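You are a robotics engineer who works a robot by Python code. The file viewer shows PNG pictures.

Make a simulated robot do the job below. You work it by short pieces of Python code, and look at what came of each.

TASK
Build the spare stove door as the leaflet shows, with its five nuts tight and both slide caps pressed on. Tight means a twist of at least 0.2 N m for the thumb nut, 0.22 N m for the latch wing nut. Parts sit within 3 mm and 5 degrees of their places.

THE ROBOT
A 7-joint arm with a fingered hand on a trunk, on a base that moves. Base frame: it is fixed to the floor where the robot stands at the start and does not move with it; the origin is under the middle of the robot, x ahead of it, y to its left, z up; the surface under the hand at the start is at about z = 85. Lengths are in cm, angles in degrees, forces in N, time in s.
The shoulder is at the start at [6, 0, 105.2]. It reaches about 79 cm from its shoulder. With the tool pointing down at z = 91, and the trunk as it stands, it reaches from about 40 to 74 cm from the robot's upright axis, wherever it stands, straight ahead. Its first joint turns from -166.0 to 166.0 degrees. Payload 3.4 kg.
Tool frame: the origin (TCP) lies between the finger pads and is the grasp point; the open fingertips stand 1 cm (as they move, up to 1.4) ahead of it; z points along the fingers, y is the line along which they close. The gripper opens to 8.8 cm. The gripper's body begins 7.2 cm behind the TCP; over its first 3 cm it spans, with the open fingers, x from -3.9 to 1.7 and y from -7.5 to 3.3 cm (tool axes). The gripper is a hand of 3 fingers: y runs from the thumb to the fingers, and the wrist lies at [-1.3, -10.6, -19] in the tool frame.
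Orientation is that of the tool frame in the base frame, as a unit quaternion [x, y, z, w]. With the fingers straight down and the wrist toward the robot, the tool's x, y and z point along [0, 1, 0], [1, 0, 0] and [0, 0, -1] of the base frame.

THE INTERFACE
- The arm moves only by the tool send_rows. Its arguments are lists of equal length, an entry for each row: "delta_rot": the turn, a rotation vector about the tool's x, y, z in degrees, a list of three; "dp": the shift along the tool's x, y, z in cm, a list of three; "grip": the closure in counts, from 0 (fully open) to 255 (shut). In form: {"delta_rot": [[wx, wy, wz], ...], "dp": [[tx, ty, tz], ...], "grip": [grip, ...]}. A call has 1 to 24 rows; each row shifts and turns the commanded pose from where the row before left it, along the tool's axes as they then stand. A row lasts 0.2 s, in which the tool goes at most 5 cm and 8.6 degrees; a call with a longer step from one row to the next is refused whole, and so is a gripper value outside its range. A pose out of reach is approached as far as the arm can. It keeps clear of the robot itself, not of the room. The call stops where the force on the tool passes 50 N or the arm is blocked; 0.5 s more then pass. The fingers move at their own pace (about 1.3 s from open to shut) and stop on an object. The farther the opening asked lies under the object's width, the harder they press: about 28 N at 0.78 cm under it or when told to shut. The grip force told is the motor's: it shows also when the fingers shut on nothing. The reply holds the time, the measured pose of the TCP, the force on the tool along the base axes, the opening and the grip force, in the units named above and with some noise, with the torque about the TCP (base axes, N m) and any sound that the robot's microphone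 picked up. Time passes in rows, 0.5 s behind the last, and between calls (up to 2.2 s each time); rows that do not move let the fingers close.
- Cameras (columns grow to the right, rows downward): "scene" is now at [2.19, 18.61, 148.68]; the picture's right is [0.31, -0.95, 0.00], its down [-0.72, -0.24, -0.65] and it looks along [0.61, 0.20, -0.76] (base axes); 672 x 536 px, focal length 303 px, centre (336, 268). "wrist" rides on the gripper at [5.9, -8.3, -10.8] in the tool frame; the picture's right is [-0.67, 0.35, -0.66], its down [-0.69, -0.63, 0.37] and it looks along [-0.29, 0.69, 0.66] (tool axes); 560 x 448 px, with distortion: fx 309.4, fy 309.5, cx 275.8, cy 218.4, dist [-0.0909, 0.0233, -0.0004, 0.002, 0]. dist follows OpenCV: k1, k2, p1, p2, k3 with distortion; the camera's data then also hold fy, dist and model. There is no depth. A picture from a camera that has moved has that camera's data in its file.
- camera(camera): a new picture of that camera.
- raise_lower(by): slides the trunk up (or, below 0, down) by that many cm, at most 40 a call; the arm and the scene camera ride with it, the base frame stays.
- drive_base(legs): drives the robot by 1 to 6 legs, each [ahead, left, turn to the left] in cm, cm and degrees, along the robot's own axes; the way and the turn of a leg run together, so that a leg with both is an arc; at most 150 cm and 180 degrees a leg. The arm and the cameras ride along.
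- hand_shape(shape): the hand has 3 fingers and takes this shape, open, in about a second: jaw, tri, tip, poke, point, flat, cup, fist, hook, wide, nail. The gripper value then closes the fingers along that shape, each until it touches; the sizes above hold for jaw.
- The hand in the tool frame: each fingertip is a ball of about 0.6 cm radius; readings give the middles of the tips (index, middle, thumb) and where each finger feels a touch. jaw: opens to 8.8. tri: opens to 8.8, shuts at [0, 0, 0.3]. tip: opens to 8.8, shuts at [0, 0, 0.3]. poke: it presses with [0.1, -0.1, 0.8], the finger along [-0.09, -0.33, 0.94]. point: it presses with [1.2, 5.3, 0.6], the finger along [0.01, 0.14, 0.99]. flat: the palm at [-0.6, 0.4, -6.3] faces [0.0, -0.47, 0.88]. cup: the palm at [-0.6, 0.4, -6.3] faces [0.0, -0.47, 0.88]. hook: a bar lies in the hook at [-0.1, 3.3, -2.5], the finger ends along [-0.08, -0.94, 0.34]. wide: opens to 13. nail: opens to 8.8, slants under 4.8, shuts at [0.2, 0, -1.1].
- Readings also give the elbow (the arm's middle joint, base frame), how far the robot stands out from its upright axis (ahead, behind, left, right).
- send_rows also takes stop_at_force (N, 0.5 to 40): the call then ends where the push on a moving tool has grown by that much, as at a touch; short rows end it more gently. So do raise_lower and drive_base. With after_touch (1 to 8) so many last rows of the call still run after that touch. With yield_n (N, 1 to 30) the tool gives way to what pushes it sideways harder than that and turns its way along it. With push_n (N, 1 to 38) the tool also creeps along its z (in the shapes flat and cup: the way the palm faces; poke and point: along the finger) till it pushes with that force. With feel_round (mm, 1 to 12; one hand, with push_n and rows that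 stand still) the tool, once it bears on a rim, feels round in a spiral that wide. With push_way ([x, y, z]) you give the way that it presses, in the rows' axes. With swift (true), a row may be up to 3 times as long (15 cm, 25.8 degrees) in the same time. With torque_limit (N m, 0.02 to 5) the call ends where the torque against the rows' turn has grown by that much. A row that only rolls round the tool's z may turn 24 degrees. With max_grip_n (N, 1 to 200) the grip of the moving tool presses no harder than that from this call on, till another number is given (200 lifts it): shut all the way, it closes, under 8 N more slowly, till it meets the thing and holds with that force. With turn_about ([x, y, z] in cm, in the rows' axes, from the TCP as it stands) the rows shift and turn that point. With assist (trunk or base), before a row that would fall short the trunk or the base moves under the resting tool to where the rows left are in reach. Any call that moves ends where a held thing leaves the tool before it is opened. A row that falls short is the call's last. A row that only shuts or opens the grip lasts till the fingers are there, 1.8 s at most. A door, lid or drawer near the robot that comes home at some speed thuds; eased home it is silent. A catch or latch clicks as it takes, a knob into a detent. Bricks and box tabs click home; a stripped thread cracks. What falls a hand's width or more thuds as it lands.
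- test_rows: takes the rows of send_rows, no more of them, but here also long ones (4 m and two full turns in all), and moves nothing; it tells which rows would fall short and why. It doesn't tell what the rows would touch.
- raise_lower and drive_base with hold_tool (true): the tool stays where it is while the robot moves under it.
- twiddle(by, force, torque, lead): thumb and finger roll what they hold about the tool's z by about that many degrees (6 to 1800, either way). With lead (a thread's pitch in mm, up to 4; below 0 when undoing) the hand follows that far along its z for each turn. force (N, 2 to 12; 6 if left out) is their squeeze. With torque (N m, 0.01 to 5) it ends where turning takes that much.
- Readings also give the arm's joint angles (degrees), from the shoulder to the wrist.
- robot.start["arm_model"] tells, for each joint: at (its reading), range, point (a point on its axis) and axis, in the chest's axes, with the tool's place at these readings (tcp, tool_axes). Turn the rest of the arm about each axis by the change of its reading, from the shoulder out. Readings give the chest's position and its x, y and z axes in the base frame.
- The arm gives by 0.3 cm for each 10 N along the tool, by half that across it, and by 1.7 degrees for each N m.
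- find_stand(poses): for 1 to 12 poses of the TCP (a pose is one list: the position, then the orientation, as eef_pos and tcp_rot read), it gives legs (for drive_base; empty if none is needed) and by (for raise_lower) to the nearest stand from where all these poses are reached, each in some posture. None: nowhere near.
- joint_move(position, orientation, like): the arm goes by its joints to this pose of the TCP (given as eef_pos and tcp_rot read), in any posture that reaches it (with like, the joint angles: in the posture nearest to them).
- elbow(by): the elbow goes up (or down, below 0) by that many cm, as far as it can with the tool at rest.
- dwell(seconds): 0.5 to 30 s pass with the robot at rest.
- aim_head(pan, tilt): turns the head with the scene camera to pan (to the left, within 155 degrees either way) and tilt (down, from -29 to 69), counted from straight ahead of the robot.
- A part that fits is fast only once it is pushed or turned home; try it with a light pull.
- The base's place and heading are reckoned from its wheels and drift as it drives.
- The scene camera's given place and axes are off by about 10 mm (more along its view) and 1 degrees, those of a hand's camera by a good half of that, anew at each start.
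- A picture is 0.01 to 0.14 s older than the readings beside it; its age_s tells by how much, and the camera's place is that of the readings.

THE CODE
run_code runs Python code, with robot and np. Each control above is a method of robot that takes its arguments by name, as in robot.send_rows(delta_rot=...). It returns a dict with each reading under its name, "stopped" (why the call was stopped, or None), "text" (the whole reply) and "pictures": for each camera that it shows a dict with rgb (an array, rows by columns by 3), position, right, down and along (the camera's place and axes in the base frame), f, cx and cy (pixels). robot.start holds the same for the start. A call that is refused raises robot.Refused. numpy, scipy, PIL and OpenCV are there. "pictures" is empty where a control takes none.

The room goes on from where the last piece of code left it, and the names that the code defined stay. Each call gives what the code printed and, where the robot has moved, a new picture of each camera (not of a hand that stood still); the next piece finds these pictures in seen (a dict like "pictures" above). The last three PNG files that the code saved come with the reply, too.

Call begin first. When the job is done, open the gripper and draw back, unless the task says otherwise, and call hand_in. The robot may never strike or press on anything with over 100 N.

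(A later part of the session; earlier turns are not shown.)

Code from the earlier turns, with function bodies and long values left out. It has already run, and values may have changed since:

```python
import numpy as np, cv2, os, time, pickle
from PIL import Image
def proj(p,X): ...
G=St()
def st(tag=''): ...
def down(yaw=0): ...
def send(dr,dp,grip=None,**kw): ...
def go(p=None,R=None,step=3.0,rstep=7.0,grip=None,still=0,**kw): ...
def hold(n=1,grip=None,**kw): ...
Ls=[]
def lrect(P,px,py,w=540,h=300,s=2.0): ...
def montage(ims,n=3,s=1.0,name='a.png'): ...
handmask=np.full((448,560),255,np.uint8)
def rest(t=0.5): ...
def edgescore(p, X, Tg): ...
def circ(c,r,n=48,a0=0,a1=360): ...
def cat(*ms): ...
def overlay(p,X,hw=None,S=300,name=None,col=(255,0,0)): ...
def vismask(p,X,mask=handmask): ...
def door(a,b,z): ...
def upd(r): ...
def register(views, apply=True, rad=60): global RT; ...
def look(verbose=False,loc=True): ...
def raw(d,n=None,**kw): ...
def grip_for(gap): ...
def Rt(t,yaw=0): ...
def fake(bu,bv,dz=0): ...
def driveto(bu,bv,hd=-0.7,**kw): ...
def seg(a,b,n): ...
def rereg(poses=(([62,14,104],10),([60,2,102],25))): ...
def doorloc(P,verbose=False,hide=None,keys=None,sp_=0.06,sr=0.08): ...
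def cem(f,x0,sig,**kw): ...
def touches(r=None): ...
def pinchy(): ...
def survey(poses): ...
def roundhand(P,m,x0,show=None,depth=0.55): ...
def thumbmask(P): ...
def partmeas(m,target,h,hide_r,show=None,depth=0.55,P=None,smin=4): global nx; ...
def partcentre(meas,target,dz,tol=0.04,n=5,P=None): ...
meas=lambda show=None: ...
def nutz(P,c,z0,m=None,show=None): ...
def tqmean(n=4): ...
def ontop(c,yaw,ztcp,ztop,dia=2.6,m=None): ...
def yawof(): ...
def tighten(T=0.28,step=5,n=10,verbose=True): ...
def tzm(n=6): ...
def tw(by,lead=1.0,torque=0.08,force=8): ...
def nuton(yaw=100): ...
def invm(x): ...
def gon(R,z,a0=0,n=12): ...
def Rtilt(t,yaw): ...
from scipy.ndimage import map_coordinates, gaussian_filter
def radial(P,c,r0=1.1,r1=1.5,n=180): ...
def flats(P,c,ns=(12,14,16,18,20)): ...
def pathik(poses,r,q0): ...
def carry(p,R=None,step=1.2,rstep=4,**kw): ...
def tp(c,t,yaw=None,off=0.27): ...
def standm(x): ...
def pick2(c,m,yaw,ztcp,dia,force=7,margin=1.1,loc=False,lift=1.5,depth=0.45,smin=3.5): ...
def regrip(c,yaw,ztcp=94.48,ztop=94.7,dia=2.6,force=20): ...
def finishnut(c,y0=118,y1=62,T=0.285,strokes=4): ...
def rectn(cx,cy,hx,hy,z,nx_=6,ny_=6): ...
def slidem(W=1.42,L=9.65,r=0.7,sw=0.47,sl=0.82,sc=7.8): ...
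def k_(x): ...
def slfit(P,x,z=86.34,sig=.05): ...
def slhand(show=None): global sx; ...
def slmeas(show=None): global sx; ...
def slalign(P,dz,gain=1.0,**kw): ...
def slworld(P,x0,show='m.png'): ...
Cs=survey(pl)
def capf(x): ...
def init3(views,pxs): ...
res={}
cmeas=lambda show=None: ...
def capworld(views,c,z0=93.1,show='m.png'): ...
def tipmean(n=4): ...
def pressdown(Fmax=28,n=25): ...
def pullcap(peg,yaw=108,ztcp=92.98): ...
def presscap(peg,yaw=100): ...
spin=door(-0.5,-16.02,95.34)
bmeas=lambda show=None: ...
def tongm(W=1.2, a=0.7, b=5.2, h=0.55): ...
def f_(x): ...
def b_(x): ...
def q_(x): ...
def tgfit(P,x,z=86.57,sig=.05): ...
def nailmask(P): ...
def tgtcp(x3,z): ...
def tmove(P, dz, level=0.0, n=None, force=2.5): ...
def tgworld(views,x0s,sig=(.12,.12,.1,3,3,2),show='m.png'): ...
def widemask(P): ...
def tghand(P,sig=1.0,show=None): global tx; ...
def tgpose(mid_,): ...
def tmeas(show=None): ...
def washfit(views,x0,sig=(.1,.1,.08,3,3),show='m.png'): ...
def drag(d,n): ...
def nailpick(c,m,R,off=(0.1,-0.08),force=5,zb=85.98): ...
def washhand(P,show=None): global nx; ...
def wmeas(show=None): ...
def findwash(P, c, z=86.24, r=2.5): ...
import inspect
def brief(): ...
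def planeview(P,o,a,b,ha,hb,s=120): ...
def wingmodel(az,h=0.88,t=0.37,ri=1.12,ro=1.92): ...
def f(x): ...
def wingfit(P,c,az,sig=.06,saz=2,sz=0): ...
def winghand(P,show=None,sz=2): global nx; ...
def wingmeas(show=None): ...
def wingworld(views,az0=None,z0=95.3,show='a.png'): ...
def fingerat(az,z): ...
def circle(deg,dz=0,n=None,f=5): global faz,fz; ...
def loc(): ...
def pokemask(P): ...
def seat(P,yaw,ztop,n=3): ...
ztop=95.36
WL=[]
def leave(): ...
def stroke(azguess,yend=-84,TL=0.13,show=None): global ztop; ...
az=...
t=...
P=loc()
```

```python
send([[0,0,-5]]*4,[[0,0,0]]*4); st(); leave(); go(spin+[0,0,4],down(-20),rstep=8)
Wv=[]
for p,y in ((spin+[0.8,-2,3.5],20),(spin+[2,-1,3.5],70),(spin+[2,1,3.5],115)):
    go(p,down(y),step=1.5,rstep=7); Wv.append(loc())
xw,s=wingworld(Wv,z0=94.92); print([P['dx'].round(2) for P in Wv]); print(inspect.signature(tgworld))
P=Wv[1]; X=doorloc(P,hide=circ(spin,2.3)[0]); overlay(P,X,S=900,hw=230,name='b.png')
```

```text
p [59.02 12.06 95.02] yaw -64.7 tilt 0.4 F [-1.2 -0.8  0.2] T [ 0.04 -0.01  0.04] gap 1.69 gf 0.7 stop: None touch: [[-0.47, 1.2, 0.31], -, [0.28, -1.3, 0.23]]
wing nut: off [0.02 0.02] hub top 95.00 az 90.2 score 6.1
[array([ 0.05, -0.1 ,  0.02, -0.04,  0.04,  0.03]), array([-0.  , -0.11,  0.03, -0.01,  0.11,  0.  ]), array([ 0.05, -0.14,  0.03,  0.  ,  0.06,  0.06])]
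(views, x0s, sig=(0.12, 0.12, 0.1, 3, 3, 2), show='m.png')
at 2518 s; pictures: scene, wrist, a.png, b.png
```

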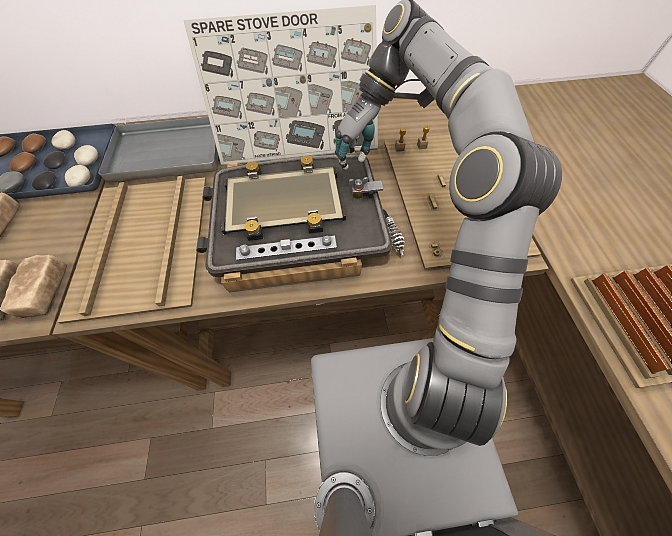

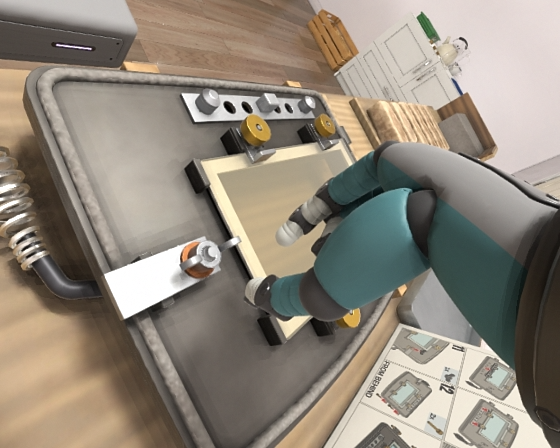

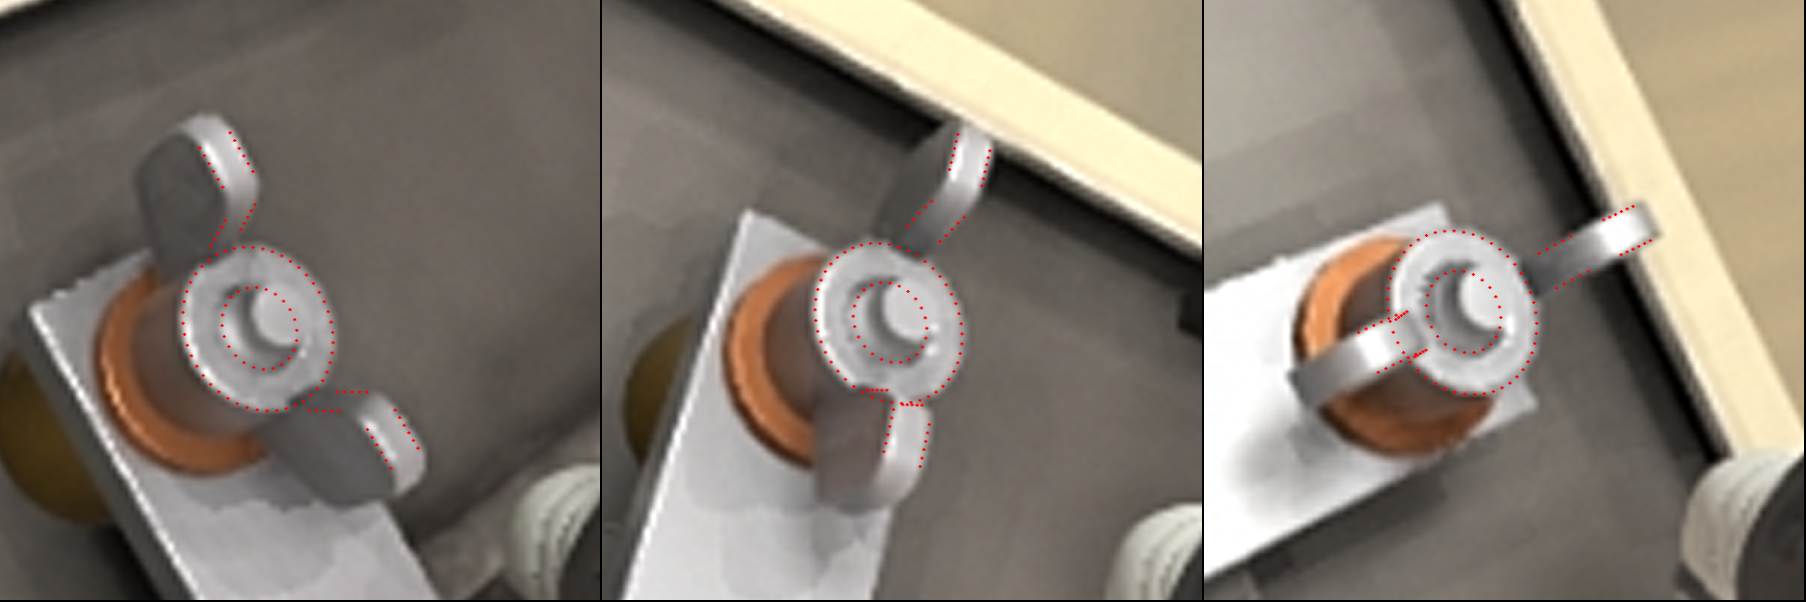

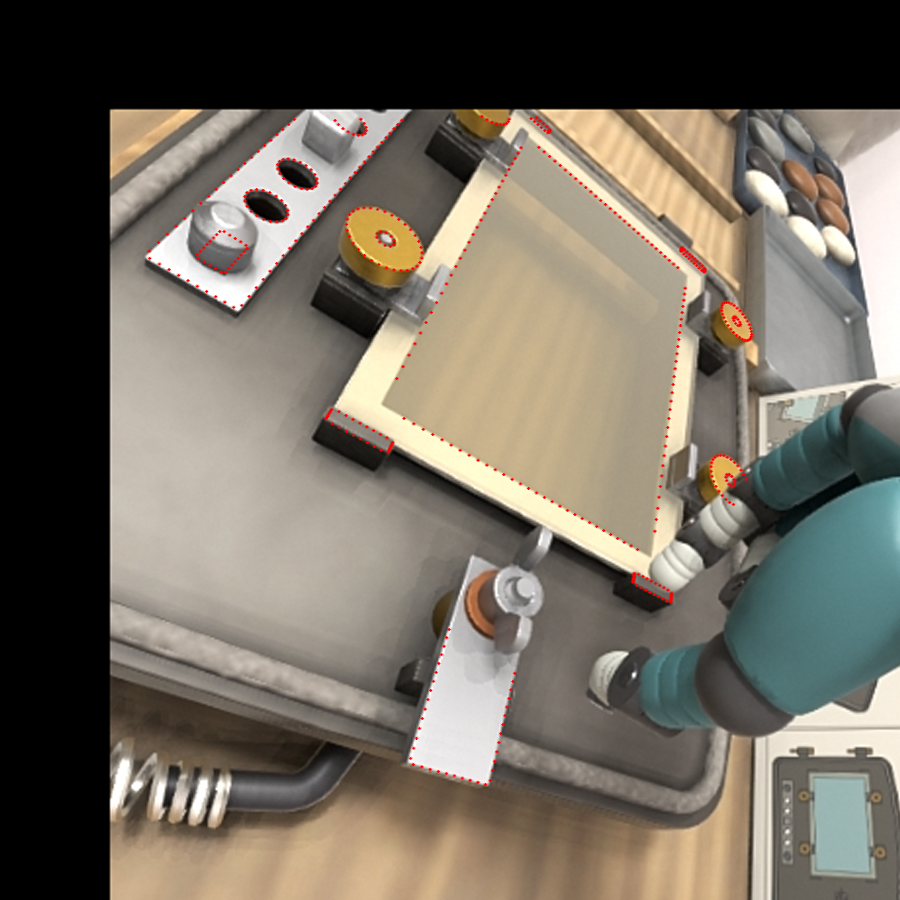

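```python
go([58,14,104],down(60),step=3); go([56,12,108],down(10),step=3)
upd(robot.raise_lower(by=7)); st()
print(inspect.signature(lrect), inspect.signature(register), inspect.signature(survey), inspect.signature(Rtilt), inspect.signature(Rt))
driveto(14,36,stop_at_force=10)
rereg(poses=(([64,36,104],0),([60,46,102],-20)))
print(G.q)
Kv=[]
for p,y in (([55,42,98],0),([55,46,97],-45),([54,44,97],-100),([68,42,98],0),([69,46,97],-45),([68,44,97],-100)):
    go(p,down(y),step=3); rest(); P=look(loc=False); P['mask']=thumbmask(P); doorloc(P); Kv.append(P); print(P['dx'].round(2),G.q.round(0))
montage([overlay(P,np.array([[51.5 if i<3 else 65.5,44.7,90.5]]),S=600,hw=90) for i,P in enumerate(Kv)],3,1,'a.png')
```

```text
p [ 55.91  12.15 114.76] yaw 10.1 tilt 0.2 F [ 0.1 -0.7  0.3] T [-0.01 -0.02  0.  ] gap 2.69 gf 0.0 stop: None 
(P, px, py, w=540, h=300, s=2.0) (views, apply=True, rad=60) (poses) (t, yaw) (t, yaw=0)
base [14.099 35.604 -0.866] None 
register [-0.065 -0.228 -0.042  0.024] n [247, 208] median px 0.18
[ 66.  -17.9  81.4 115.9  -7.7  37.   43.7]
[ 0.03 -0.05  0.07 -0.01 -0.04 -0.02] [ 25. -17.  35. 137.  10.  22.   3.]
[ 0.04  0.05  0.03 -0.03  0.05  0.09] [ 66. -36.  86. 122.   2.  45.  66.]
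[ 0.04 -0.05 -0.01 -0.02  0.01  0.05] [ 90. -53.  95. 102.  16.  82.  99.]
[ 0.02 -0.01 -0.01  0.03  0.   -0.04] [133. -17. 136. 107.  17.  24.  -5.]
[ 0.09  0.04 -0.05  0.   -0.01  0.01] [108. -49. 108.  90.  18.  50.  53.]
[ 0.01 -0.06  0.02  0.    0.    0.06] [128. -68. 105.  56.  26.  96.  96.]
at 2549 s; pictures: scene, wrist, a.png
```

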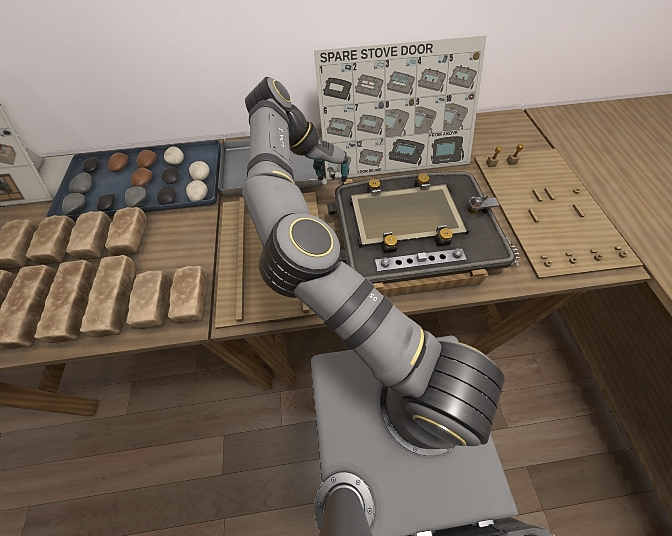

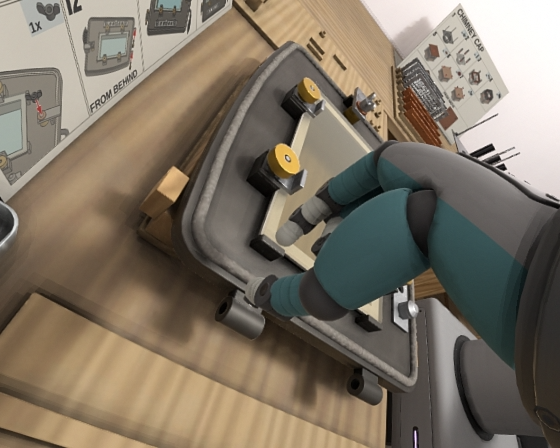

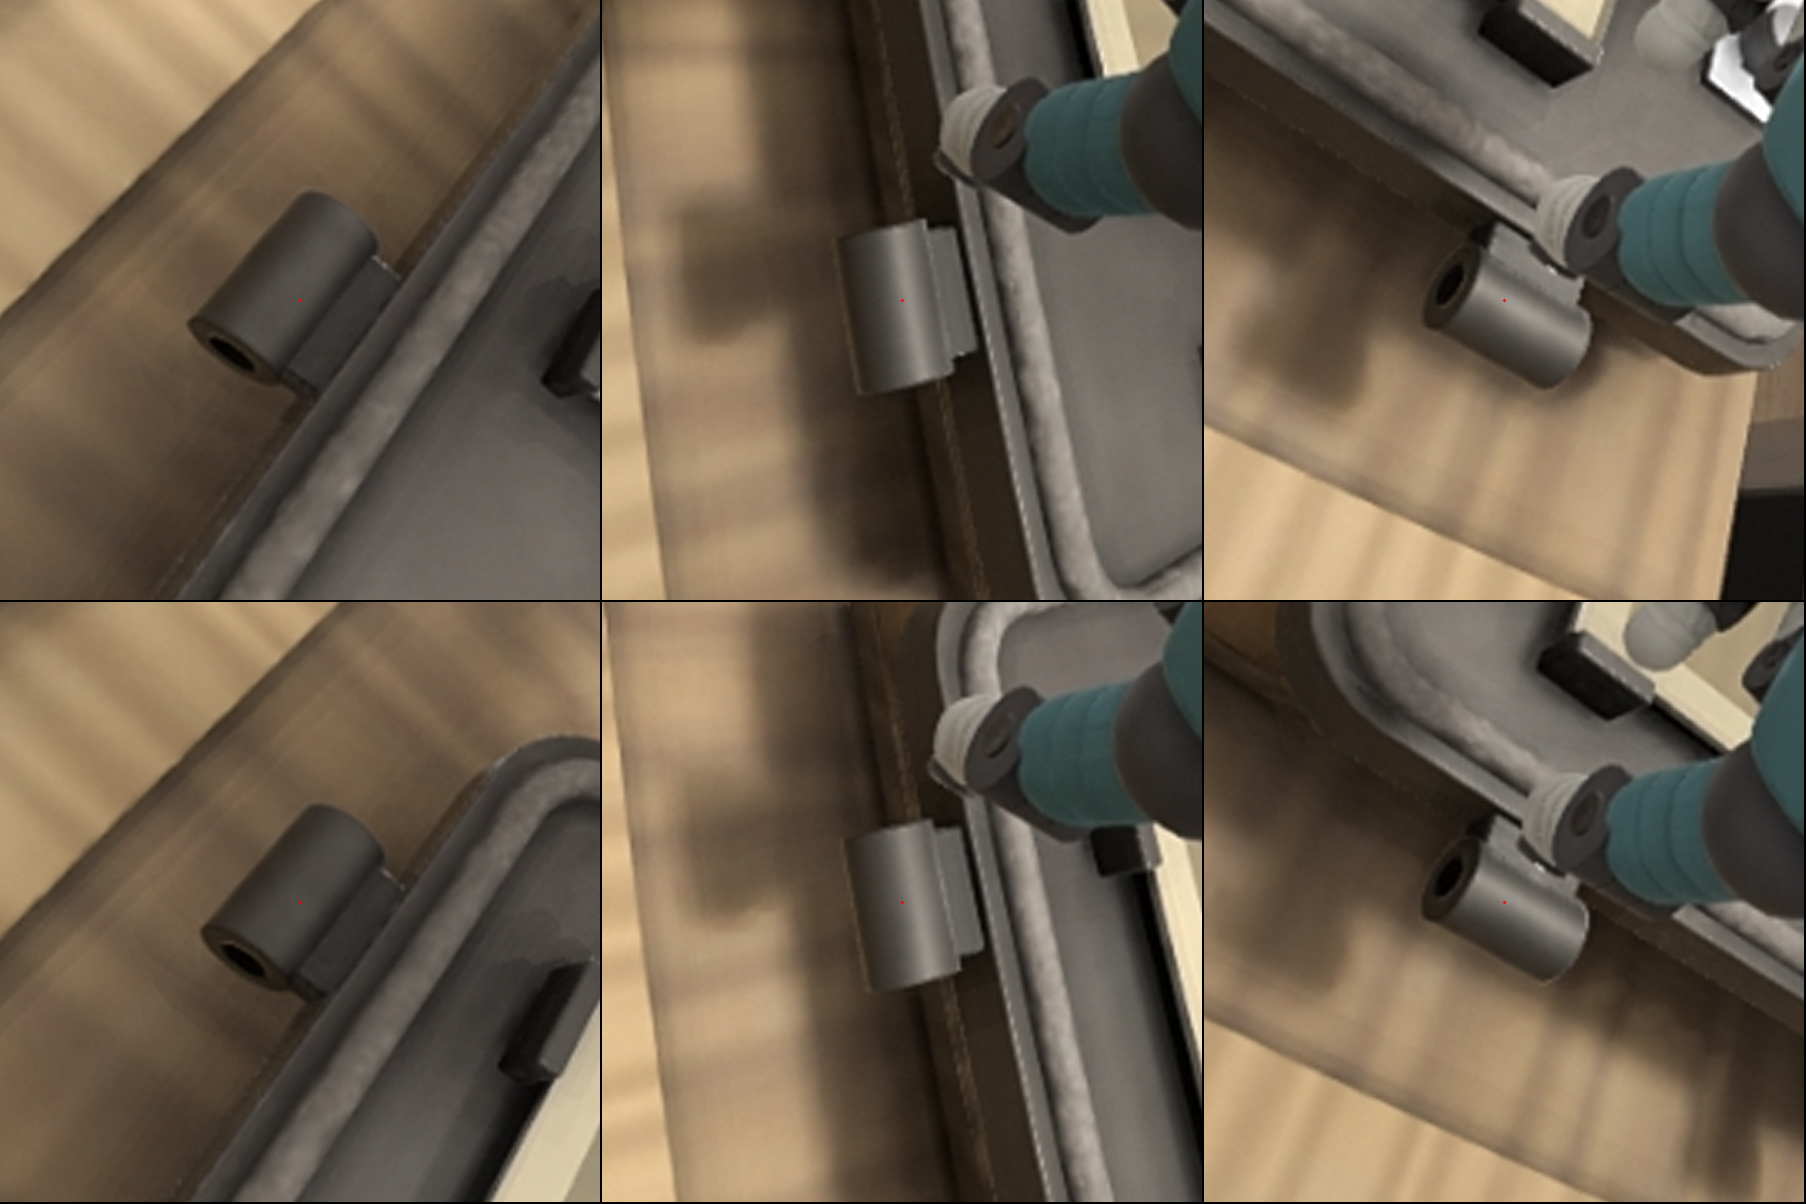

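```python
def frame(d):
    d=np.array(d,float); d/=np.linalg.norm(d); a=np.cross(d,[0,0,1.]) if abs(d[2])<0.9 else np.cross(d,[0,1.,0]); a/=np.linalg.norm(a); return d,a,np.cross(d,a)
def ring(c,d,r,n=32,camp=None,half=0):
    d,a,b=frame(d)
    if camp is not None:
        w=camp-c; w=w-d*(w@d); a=w/np.linalg.norm(w); b=np.cross(d,a)
    th=np.linspace(0,2*np.pi,n,endpoint=False) if not half else np.linspace(-1.35,1.35,n//2)
    return c+r*(np.outer(np.cos(th),a)+np.outer(np.sin(th),b)), np.outer(-np.sin(th),a)+np.outer(np.cos(th),b)
def sils(c0,c1,r,camp,n=12,sides=(1,-1)):
    d=(c1-c0)/np.linalg.norm(c1-c0); w=camp-c0; w=w-d*(w@d); D=np.linalg.norm(w); a=w/D; b=np.cross(d,a); k=r/D
    return cat(*[seg(c0+r*(k*a+s*np.sqrt(1-k*k)*b),c1+r*(k*a+s*np.sqrt(1-k*k)*b),n) for s in sides])
def tube(c0,c1,r,ri,camp):
    d=(c1-c0)/np.linalg.norm(c1-c0); L=[sils(c0+0.1*d,c1-0.1*d,r,camp)]
    for c,o in ((c0,-d),(c1,d)):
        if (camp-c)@o>0: L+=[ring(c,d,r,32,camp)]+([ring(c,d,ri,24,camp)] if ri else [])
        else: L.append(ring(c,d,r,32,camp,1))
    return cat(*L)
def fitviews(model,x0,sig,views,**kw):
    x0=np.array(x0,float); oks=[vismask(p,model(x0,p)[0],p.get('mask',handmask)) for p in views]; N=sum(o.sum() for o in oks)
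    def f(x):
        s=0
        for p,o in zip(views,oks):
            X,T=model(x,p)
            if len(X)!=len(o): return -1
            if o.sum()>1: s+=edgescore(p,X[o],T[o]).sum()
        return s/N
    return cem(f,x0,sig,**kw)
print(door(0,0,90),door(1,0,90)-door(0,0,90),door(0,1,90)-door(0,0,90))
def kmod(x,P): # far-end a, b, z, length, R, r
    return tube(door(x[0]-x[3],x[1],x[2]),door(x[0],x[1],x[2]),x[4],x[5],P['position'])
KX=[]
for vs,a0 in (([Kv[0],Kv[2]],-6.9),([Kv[3],Kv[5]],7.0)):
    x,s=fitviews(kmod,[a0,16.6,90.5,2.6,0.95,0.45],[.15,.15,.15,.15,.06,.04],vs,it=18,n=80); print(x,s); KX.append(x)
montage([overlay(P,kmod(KX[i//3],P)[0],S=600,hw=45) for i,P in enumerate(Kv)],3,1,'a.png')
print(len(Ls))
```

```text
[59.668 28.031 90.   ] [ 1.    -0.013  0.   ] [0.013 1.    0.   ]
[-7.027 16.945 90.767  2.779  0.854  0.39 ] 4.234396531137801
[ 6.994 16.922 90.634  2.787  0.854  0.38 ] 4.216785439931162
8
at 2549 s; pictures: a.png
```

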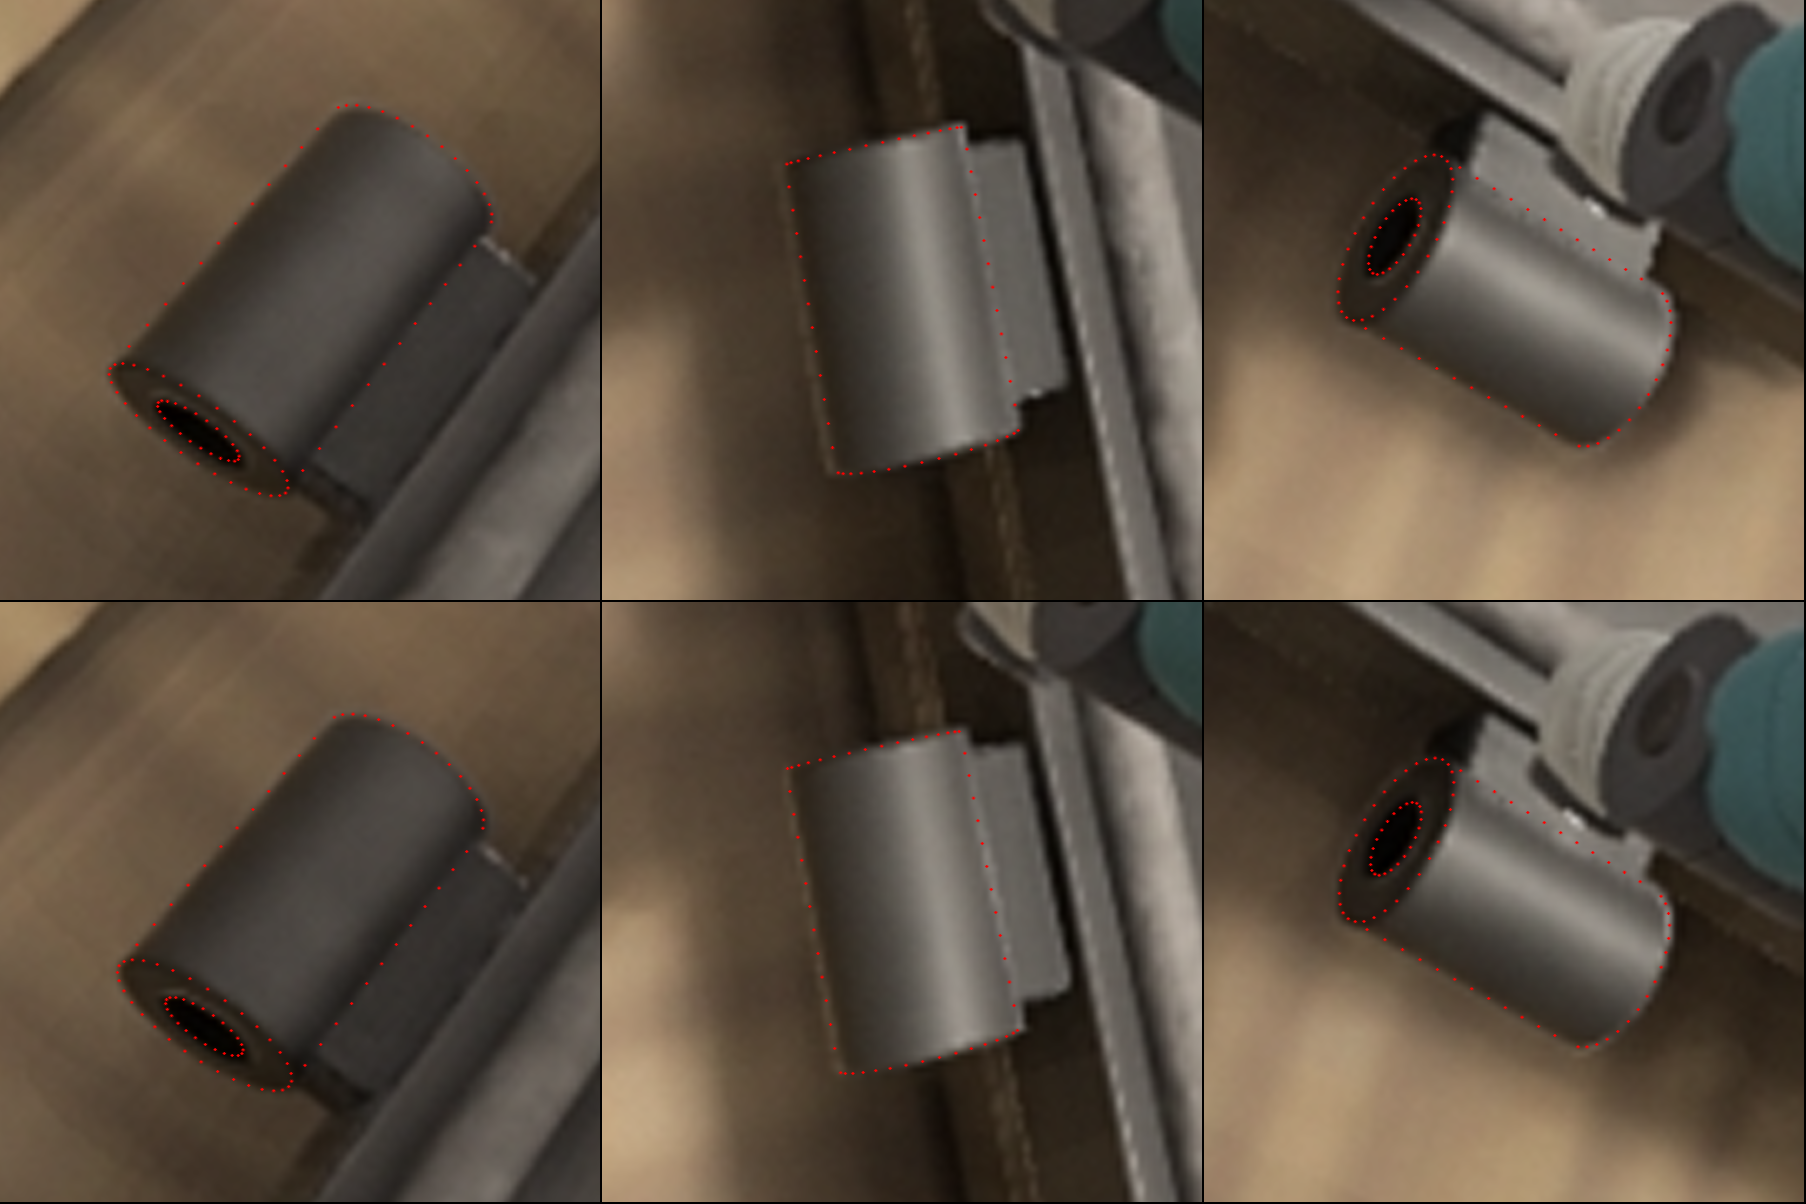

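```python
def rectplane(P,o,a,b,ha,hb,s):
    A,B=np.meshgrid(np.arange(-ha,ha,1/s),np.arange(hb,-hb,-1/s)); X=o+A.reshape(-1,1)*a+B.reshape(-1,1)*b; px=proj(P,X)
    return np.stack([map_coordinates(P['rgb'][...,k].astype(float),[px[:,1],px[:,0]],order=3) for k in range(3)],-1).reshape(A.shape+(3,)).clip(0,255).astype(np.uint8)
up=np.array([0.582,0,1]); up/=np.linalg.norm(up); o=np.array([89.8+0.582*(90.5-100),31,90.5])
best=[]
for i,P in enumerate(list(Ls)+Kv):
    px=proj(P,np.array([o,o+up])); 
    if 20<px[0,0]<540 and 20<px[0,1]<420 and (o-P['position'])@P['along']>0: best.append((np.linalg.norm(px[1]-px[0]),i,px[0].round(0)))
best.sort(key=lambda t:-t[0]); print(best)
allv=list(Ls)+Kv
Image.fromarray(np.hstack([rectplane(allv[b[1]],o,np.array([0,-1,0.]),up,6,6,50) for b in best[:3]])).save('a.png')
montage([overlay(P,np.array([res['pin1'][:3]])-[0,0,2],S=500,hw=50) for P in Cs[:8]],4,1,'b.png'); print(len(Cs))
```

```text
[(np.float64(17.502634679085606), 6, array([ 95., 305.])), (np.float64(15.021067580372026), 13, array([103.,  22.])), (np.float64(14.351479947953612), 5, array([218., 238.])), (np.float64(14.043770133532396), 4, array([127.,  71.])), (np.float64(9.082789915208203), 12, array([302., 137.])), (np.float64(8.9404644916355), 11, array([346., 237.])), (np.float64(8.497466663825378), 9, array([274.,  46.])), (np.float64(7.224274465033212), 8, array([365., 174.]))]
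4
at 2549 s; pictures: a.png
```

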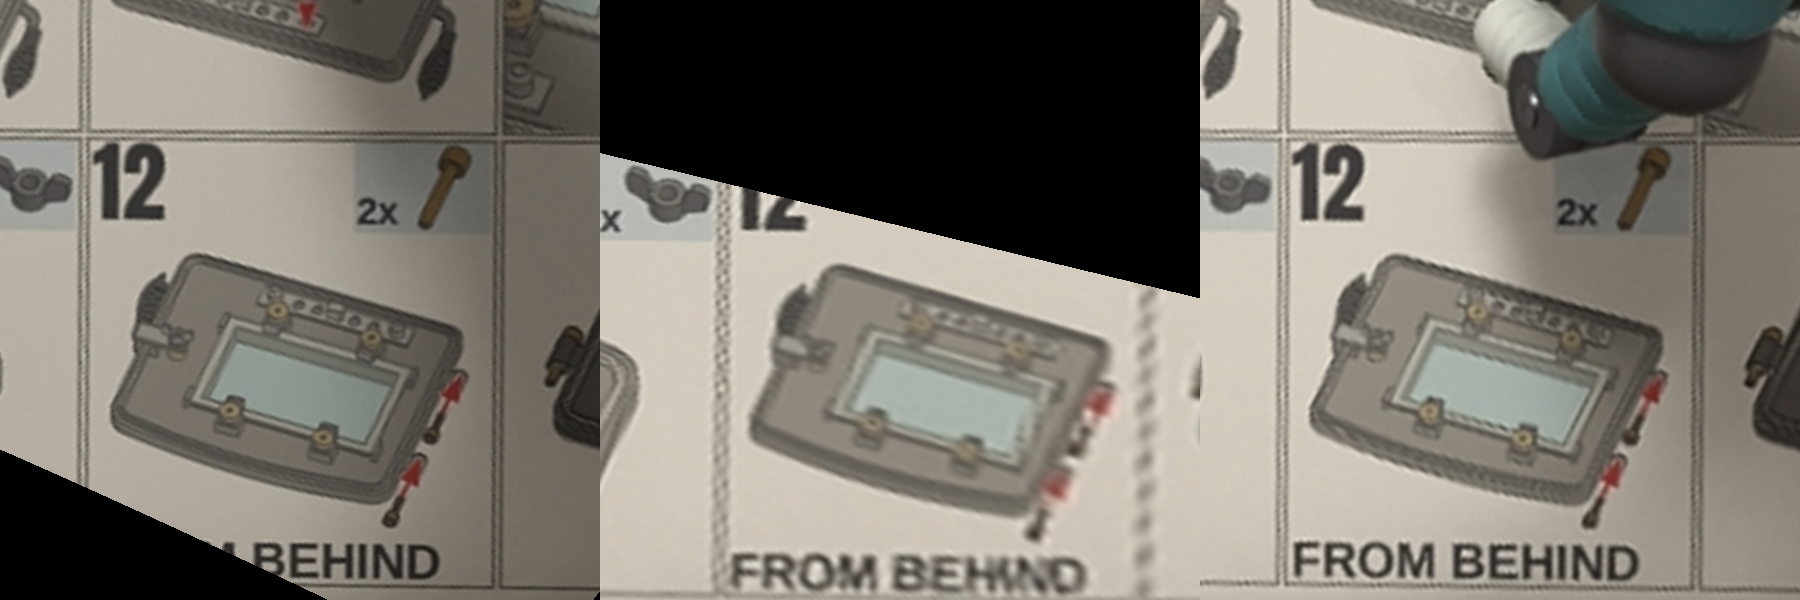

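```python
go([62,44,101],down(-20),step=3); go([58,48,100],down(45),step=3)
for p,y in (([56,50,98.5],80),([68,51,98.5],60),([56,52,98.5],120)):
    go(p,down(y),step=3); rest(); P=look(loc=False); P['mask']=thumbmask(P); doorloc(P); Kv.append(P); print(P['dx'].round(2),G.q.round(0),G.r['stopped'])
KX=[]
for vs,a0 in (([Kv[0],Kv[2],Kv[6],Kv[8]],-7.0),([Kv[3],Kv[5],Kv[7]],7.0)):
    x,s=fitviews(kmod,[a0,16.95,90.7,2.8,0.85,0.39],[.06,.08,.08,.05,.03,.02],vs,it=18,n=80); print(x,s); KX.append(x)
ims=[overlay(P,kmod(KX[k],P)[0],S=600,hw=55) for P,k in ((Kv[6],0),(Kv[7],1),(Kv[8],0))]
ims+=[overlay(P,np.vstack([seg(door(-4,b,z),door(3,b,z),30)[0] for b,z in ((15.2,91.9),(15.2,90.4))]),S=600,hw=75) for P in (Kv[1],Kv[4],Kv[6])]
montage(ims,3,1,'a.png')
```

```text
[ 0.01 -0.02 -0.05 -0.05 -0.   -0.06] [ 33.  11.  43. 112.  35.  54. -92.] None
[ 0.   -0.01 -0.04 -0.05  0.   -0.01] [ 16.  29.  32.  88.  19.  44. -62.] None
[0. 0. 0. 0. 0. 0.] [  25.   32.   49.   91.   14.   74. -105.] None
[-7.01  16.949 90.772  2.789  0.842  0.363] 4.512672324812995
[ 7.01  16.94  90.665  2.803  0.842  0.396] 4.257628311957542
at 2562 s; pictures: scene, wrist, a.png
```

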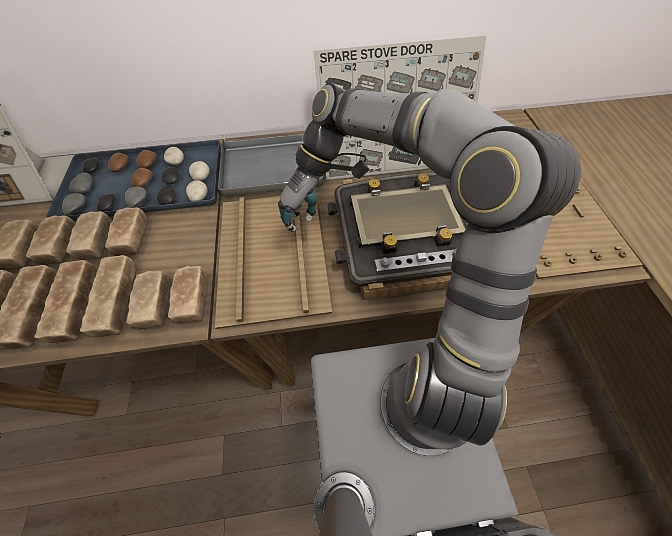

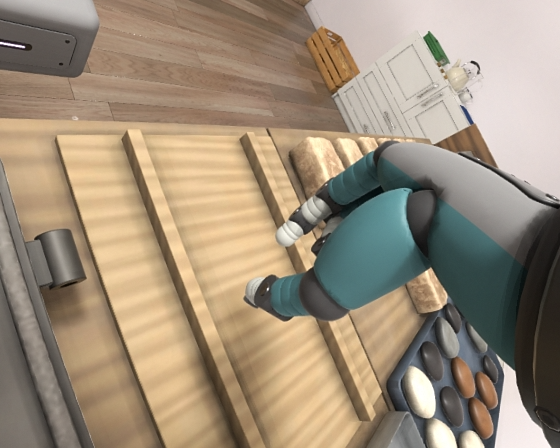

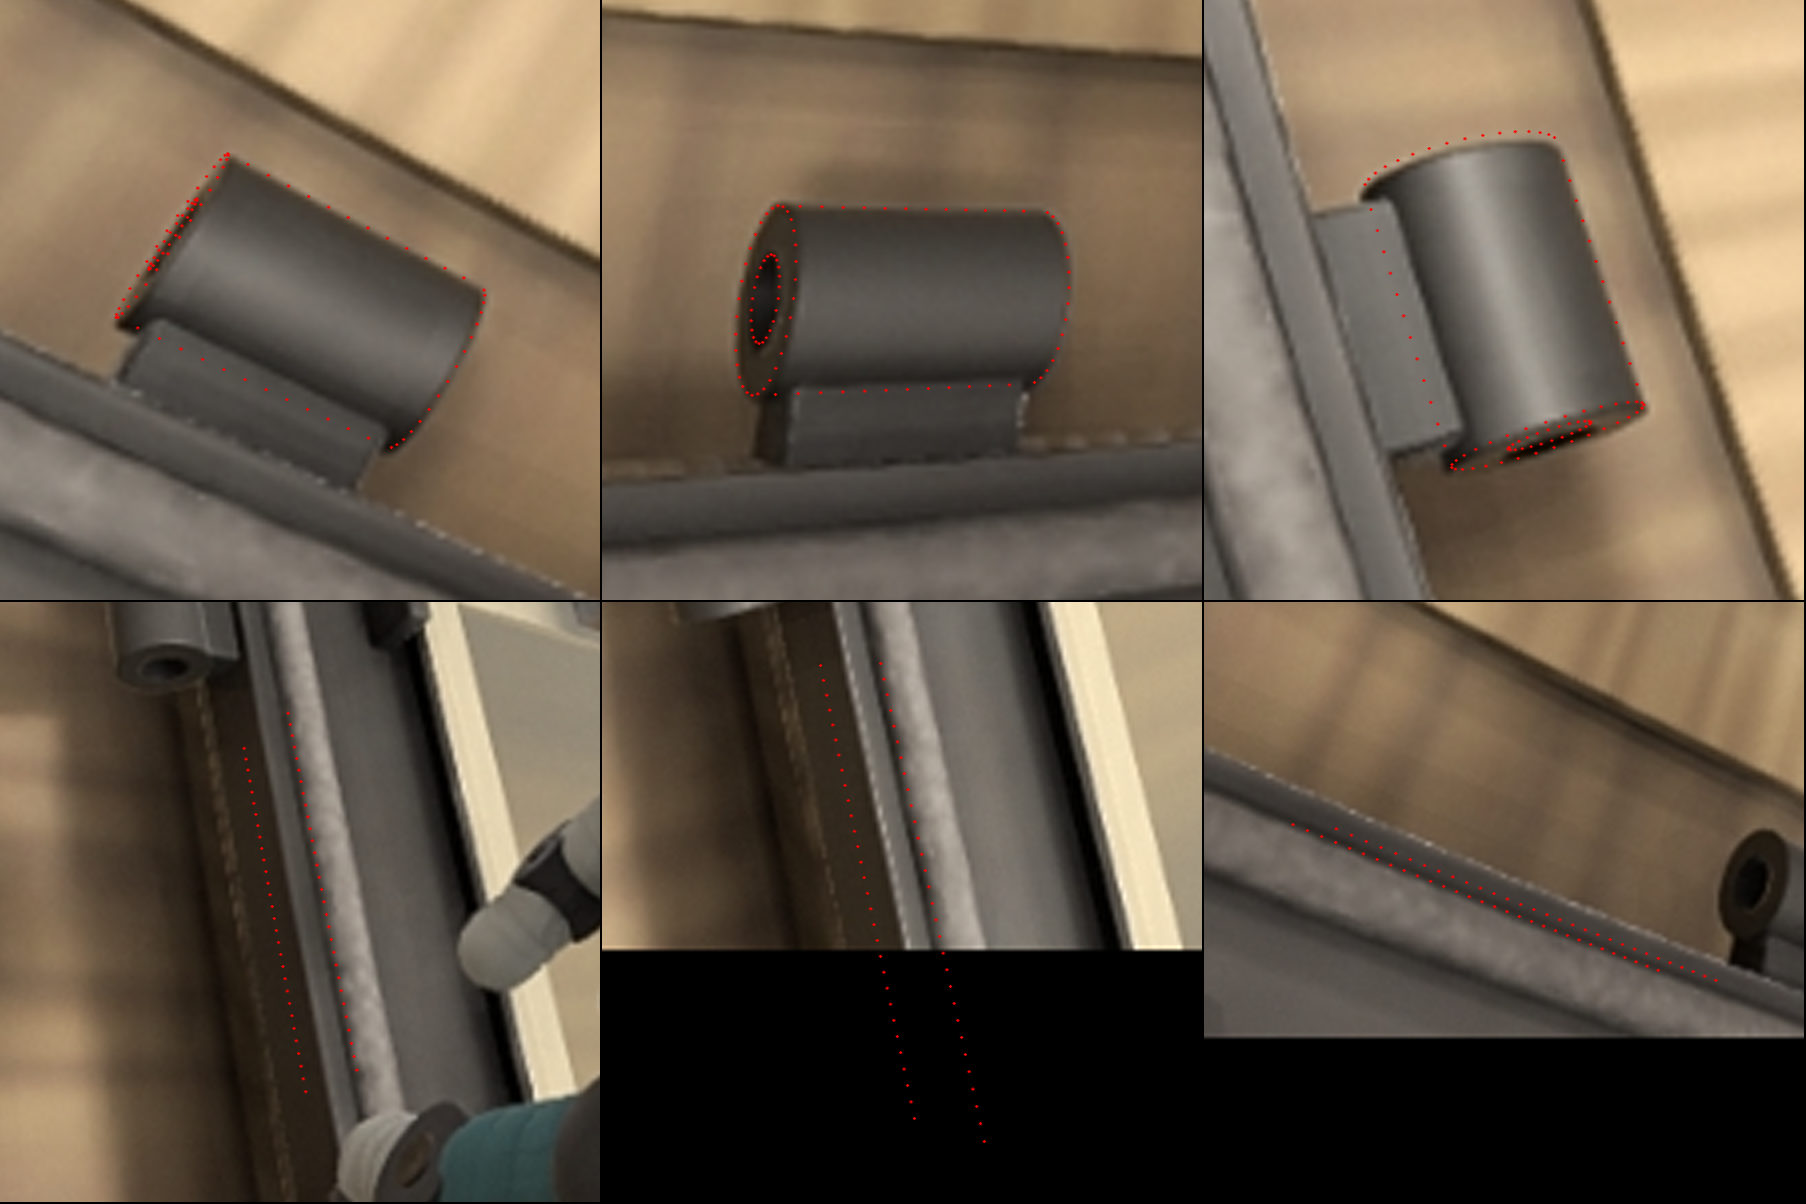

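```python
def emod(x,P): return seg(door(-4,x[0],x[1]),door(3,x[0],x[1]),40)
x,s=fitviews(emod,[15.5,91.5],[.15,.2],[Kv[1],Kv[4],Kv[6],Kv[7],Kv[8]],it=15,n=60); print('top edge',x,s)
x,s=fitviews(emod,[15.5,89.4],[.01,.3],[Kv[1],Kv[4]],it=15,n=60); print('bottom edge',x,s)
def pinparts(top,d,camp,rh=0.72,lh=1.1,rs=0.35,L=5.5,vis=None,ch=0.1):
    # top: centre of the head's end, d: toward the tip
    top=np.array(top,float); d=np.array(d,float); vis=vis or L-0.3
    return cat(sils(top+d*(ch+0.05),top+d*(lh-ch-0.05),rh,camp,8),sils(top+d*(lh+0.7),top+d*vis,rs,camp,16))
montage([overlay(P,pinparts(res['pin1'][:3],[0,0,-1],P['position'],vis=3.6)[0],S=450,hw=45) for P in Cs],4,1,'a.png')
```

```text
top edge [15.483 91.381] 4.899091654734388
bottom edge [15.51  89.597] 2.961933220066014
at 2562 s; pictures: a.png
```

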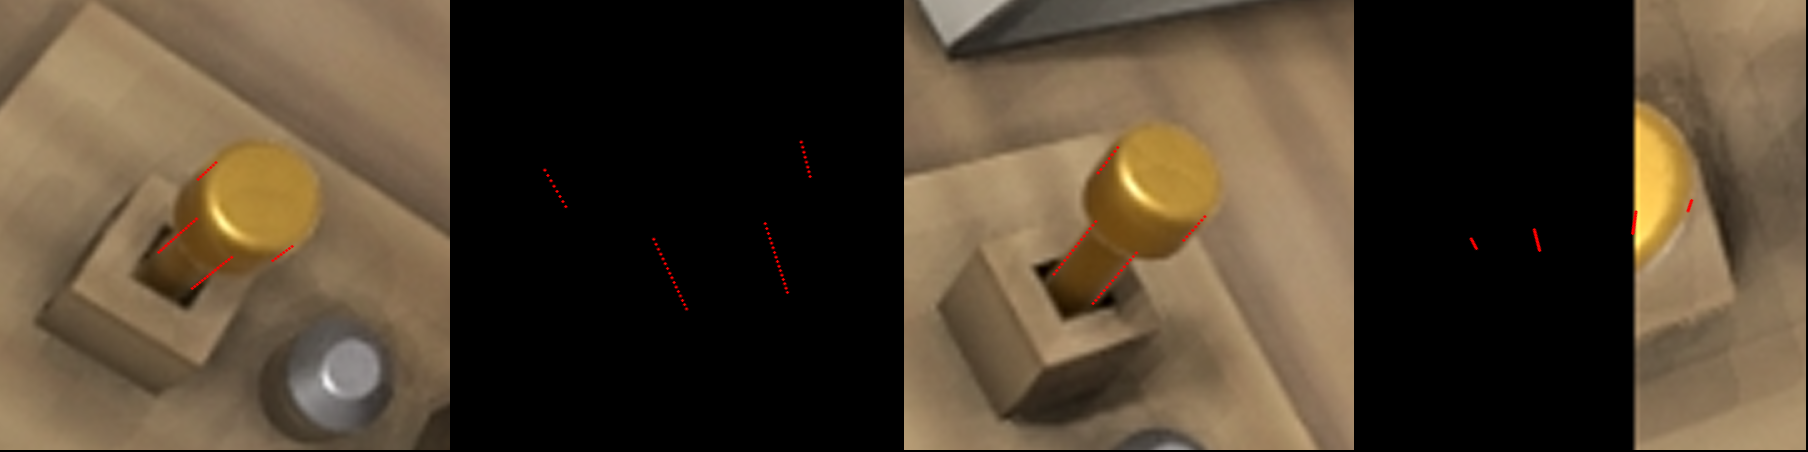

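```python
DU=door(1,0,0)-door(0,0,0); DV=door(0,1,0)-door(0,0,0); DZ=np.array([0,0,1.])
def Rpick(al,ph):
    a,p=np.radians([al,ph]); z=np.array([np.sin(a)*np.cos(p),np.sin(a)*np.sin(p),-np.cos(a)]); x=np.array([-np.cos(a)*np.cos(p),-np.cos(a)*np.sin(p),-np.sin(a)]); return np.c_[x,np.cross(z,x),z]
def Rins(al,ro):
    a,r=np.radians([al,ro]); y=DV*np.cos(r)-DZ*np.sin(r); n=-DV*np.sin(r)-DZ*np.cos(r); d=-DU
    z=np.cos(a)*d+np.sin(a)*n; return np.c_[np.cross(y,z),y,z]
print(Rpick(60,0).T@[0,0,-1], Rins(60,60).T@-DU)
LIM=np.array(robot.start['arm_model']['range'])
def margin(q): return float(np.min(np.minimum(q-LIM[:,0],LIM[:,1]-q)))
q0=np.array([50,40,40,90,0,40,-70.])
for al in (50,60,70):
  for bu,bv,dz in ((16.5,8,0),(16.5,8,-8)):
    r=fake(bu,bv,dz)
    for ph in (-70,-45,-20):
        o=pathik([([72,-3,100],down(30)),([74,-3,97],Rpick(al/2,ph)),([78.6,-3.4,91],Rpick(al,ph))],r,q0)
        print('pick',al,ph,dz,o[-1][0],o[-1][1],round(margin(o[-1][0])))
for al in (50,60,70,80):
  for bu,bv,dz in ((16.5,45,0),(16.5,55,0),(16.5,65,0),(16.5,55,-8),(16.5,55,6)):
    r=fake(bu,bv,dz); out=[]
    for a in (12.5,-1.5):
        o=pathik([(door(0,17,100),down(45)),(door(0,17,98),Rins(90,30)),(door(a,16.95,90.7),Rins(al,62))],r,q0); out.append(o[-1])
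    print('ins',al,bv,dz,out[0][0],out[0][1],'|',out[1][0],out[1][1])
```

```text
[0.866 0.    0.5  ] [ 0.866 -0.     0.5  ]
pick 50 -70 0 [-40.  50. -54. 102. -20.  -9.  -0.] 0.01 45
pick 50 -45 0 [ 41.  37.  34. 106.  -2. -15. -84.] 0.01 41
pick 50 -20 0 [  68.   60.   64.   97.   -1.   10. -127.] 0.0 45
pick 50 -70 -8 [-10.  25. -15. 100. -90.  15.  43.] 0.01 47
pick 50 -45 -8 [ 44.  26.  37. 104.  -1.  -3. -80.] 0.01 43
pick 50 -20 -8 [  69.   47.   66.   96.    9.   18. -126.] 0.01 46
pick 60 -70 0 [-52.  67. -68. 103. -14. -13.   8.] 0.0 44
pick 60 -45 0 [ 39.  38.  32. 110.  -1. -29. -91.] 0.0 37
pick 60 -20 0 [  74.   69.   70.  103.   -6.    0. -137.] 0.0 35
pick 60 -70 -8 [  -5.   26.   -5.  103. -113.   28.   60.] 0.01 44
pick 60 -45 -8 [ 41.  26.  35. 110.   3. -17. -89.] 0.02 37
pick 60 -20 -8 [  76.   55.   73.  103.    9.    7. -139.] 0.0 33
pick 70 -70 0 [-59.  84. -76. 104.  -8. -13.  14.] 0.0 34
pick 70 -45 0 [ 38.  41.  32. 113.  -2. -43. -98.] 0.0 34
pick 70 -20 0 [  79.   80.   74.  107.  -15.   -7. -146.] 0.02 26
pick 70 -70 -8 [  -1.   29.    2.  105. -125.   40.   64.] 0.0 39
pick 70 -45 -8 [ 43.  29.  38. 114.   4. -31. -98.] 0.0 33
pick 70 -20 -8 [  80.   67.   79.  108.    3.   -3. -150.] 0.0 22
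ins 50 45 0 [ -6.  83.  31.   7. -44. 115. -54.] 4.7 | [ 14.  53.  36.  74. -33.  98. -32.] 0.01
ins 50 55 0 [  3.  84.  28.   6. -46. 114. -65.] 4.37 | [ 24.  51.  33.  76. -36.  95. -44.] 0.02
ins 50 65 0 [ 14.  77.  24.  20. -45. 104. -70.] 5.2 | [ 30.  53.  27.  69. -40.  94. -57.] 0.02
ins 50 55 -8 [  5.  72.  30.  16. -47. 113. -64.] 5.58 | [ 27.  45.  39.  72. -37. 106. -46.] 0.01
ins 50 55 6 [  3.  89.  23.   8. -40. 108. -62.] 4.38 | [ 19.  57.  26.  75. -35.  88. -43.] 0.0
ins 60 45 0 [ -7.  83.  31.   8. -48. 112. -60.] 2.92 | [ 14.  48.  38.  82. -37.  92. -35.] 0.0
ins 60 55 0 [  2.  83.  28.   8. -49. 110. -70.] 2.4 | [ 25.  45.  35.  85. -40.  88. -46.] 0.01
ins 60 65 0 [ 13.  78.  25.  18. -48. 102. -76.] 3.09 | [ 33.  46.  29.  81. -43.  85. -59.] 0.01
ins 60 55 -8 [  5.  71.  33.  18. -52. 113. -69.] 3.19 | [ 29.  39.  42.  81. -39.  99. -50.] 0.0
ins 60 55 6 [  2.  88.  23.   9. -43. 104. -68.] 2.38 | [ 20.  51.  27.  85. -39.  80. -45.] 0.01
ins 70 45 0 [ -7.  80.  31.  14. -49. 108. -63.] 0.94 | [ 16.  43.  40.  91. -41.  85. -37.] 0.01
ins 70 55 0 [  2.  80.  28.  14. -50. 105. -73.] 0.29 | [ 27.  39.  37.  94. -43.  80. -49.] 0.0
ins 70 65 0 [ 12.  80.  25.  14. -49. 100. -83.] 0.84 | [ 35.  39.  32.  91. -45.  76. -61.] 0.0
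ins 70 55 -8 [  3.  72.  33.  14. -54. 111. -76.] 1.04 | [ 33.  33.  46.  90. -41.  90. -53.] 0.01
ins 70 55 6 [  2.  86.  24.  14. -46.  99. -71.] 0.24 | [ 21.  45.  29.  95. -44.  72. -46.] 0.0
ins 80 45 0 [ -0.  67.  34.  41. -51.  95. -59.] 0.01 | [ 17.  37.  43.  99. -44.  78. -39.] 0.01
ins 80 55 0 [ 12.  62.  32.  49. -51.  89. -66.] 0.01 | [ 30.  33.  39. 104. -46.  71. -51.] 0.01
ins 80 65 0 [ 19.  64.  28.  44. -50.  85. -78.] 0.01 | [ 39.  33.  34. 101. -48.  66. -64.] 0.01
ins 80 55 -8 [ 11.  59.  37.  40. -54. 100. -72.] 0.01 | [ 37.  26.  49.  99. -42.  82. -58.] 0.0
ins 80 55 6 [  9.  67.  26.  50. -48.  82. -64.] 0.01 | [ 22.  39.  30. 104. -49.  63. -47.] 0.0
at 2562 s; pictures: none, as the robot has not moved
```

```python
for al in (70,74,78):
  for ro in (55,65):
    best=[]
    for bv in (45,50,55,60):
      for dz in (0,3,6):
        r=fake(17,bv,dz)
        q,e=pathik([(door(12.4,16.95,90.7),Rins(al,ro))],r,[15,55,30,60,-48,85,-62])[0]
        best.append((round(q[3]-20*e),bv,dz,q,e))
    best.sort(key=lambda t:-t[0]); print(al,ro,*best[:2],sep='\n   ')
CPt=np.array([5.9,-8.3,-10.8])
for al in (70,74,78):
    for ph in (-50,-60,-70):
        R=Rpick(al,ph); p=np.array([78.62,-3.39,91.1])
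        o=pathik([([72,-3,100],down(30)),([74,-3,97],Rpick(al/2,ph)),(p,R)],fake(16.5,20,0),[50,40,40,90,0,40,-70.])
        print(al,ph,'camera',(p+R@CPt).round(1),'wrist',(p+R@[-1.3,-10.6,-19]).round(1),o[-1])
```

```text
70
   55
   (26, 55, 6, array([  8.,  79.,  30.,  26., -44.,  96., -70.]), np.float64(0.01))
   (25, 50, 3, array([  3.,  77.,  31.,  25., -43., 100., -66.]), np.float64(0.02))
70
   65
   (25, 55, 3, array([  4.,  78.,  26.,  25., -49.,  99., -67.]), np.float64(0.01))
   (24, 55, 0, array([  4.,  75.,  26.,  24., -49., 102., -68.]), np.float64(0.02))
74
   55
   (41, 55, 6, array([ 12.,  72.,  31.,  41., -45.,  88., -67.]), np.float64(0.01))
   (40, 50, 3, array([  7.,  69.,  32.,  40., -44.,  93., -64.]), np.float64(0.01))
74
   65
   (40, 55, 3, array([  7.,  70.,  27.,  40., -50.,  92., -64.]), np.float64(0.01))
   (40, 55, 6, array([  7.,  73.,  27.,  40., -50.,  90., -63.]), np.float64(0.02))
78
   55
   (50, 55, 3, array([ 14.,  64.,  32.,  50., -45.,  86., -68.]), np.float64(0.01))
   (50, 55, 6, array([ 14.,  67.,  31.,  50., -46.,  83., -67.]), np.float64(0.01))
78
   65
   (50, 55, 3, array([  9.,  65.,  28.,  50., -51.,  87., -63.]), np.float64(0.01))
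   (49, 55, 0, array([  9.,  63.,  28.,  49., -50.,  90., -64.]), np.float64(0.01))
70 -50 camera [64.4  0.6 89.2] wrist [59.3  3.1 98.8] (array([  60.,   53.,   45.,  103.,  -11.,  -33., -106.]), np.float64(0.0))
70 -60 camera [65.3  3.  89.2] wrist [60.7  6.4 98.8] (array([ 28.,  42.,  12., 103.,   5., -39., -88.]), np.float64(0.01))
70 -70 camera [66.7  5.2 89.2] wrist [62.7  9.3 98.8] (array([-15.,  50., -36., 100.,  20., -32., -63.]), np.float64(0.01))
74 -50 camera [64.5  0.5 88.4] wrist [59.   3.5 97.6] (array([  60.,   54.,   45.,  104.,  -13.,  -38., -108.]), np.float64(0.0))
74 -60 camera [65.4  2.9 88.4] wrist [60.5  6.8 97.6] (array([ 28.,  43.,  12., 104.,   5., -44., -91.]), np.float64(0.0))
74 -70 camera [66.7  5.1 88.4] wrist [62.5  9.8 97.6] (array([-17.,  52., -38., 100.,  24., -36., -66.]), np.float64(0.01))
78 -50 camera [64.7  0.3 87.6] wrist [58.7  3.8 96.3] (array([  60.,   56.,   44.,  104.,  -15.,  -43., -110.]), np.float64(0.0))
78 -60 camera [65.5  2.7 87.6] wrist [60.3  7.2 96.3] (array([ 28.,  45.,  12., 104.,   5., -49., -93.]), np.float64(0.0))
78 -70 camera [66.8  4.9 87.6] wrist [62.4 10.2 96.3] (array([-19.,  55., -39., 100.,  27., -39., -68.]), np.float64(0.01))
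at 2562 s; pictures: none, as the robot has not moved
```

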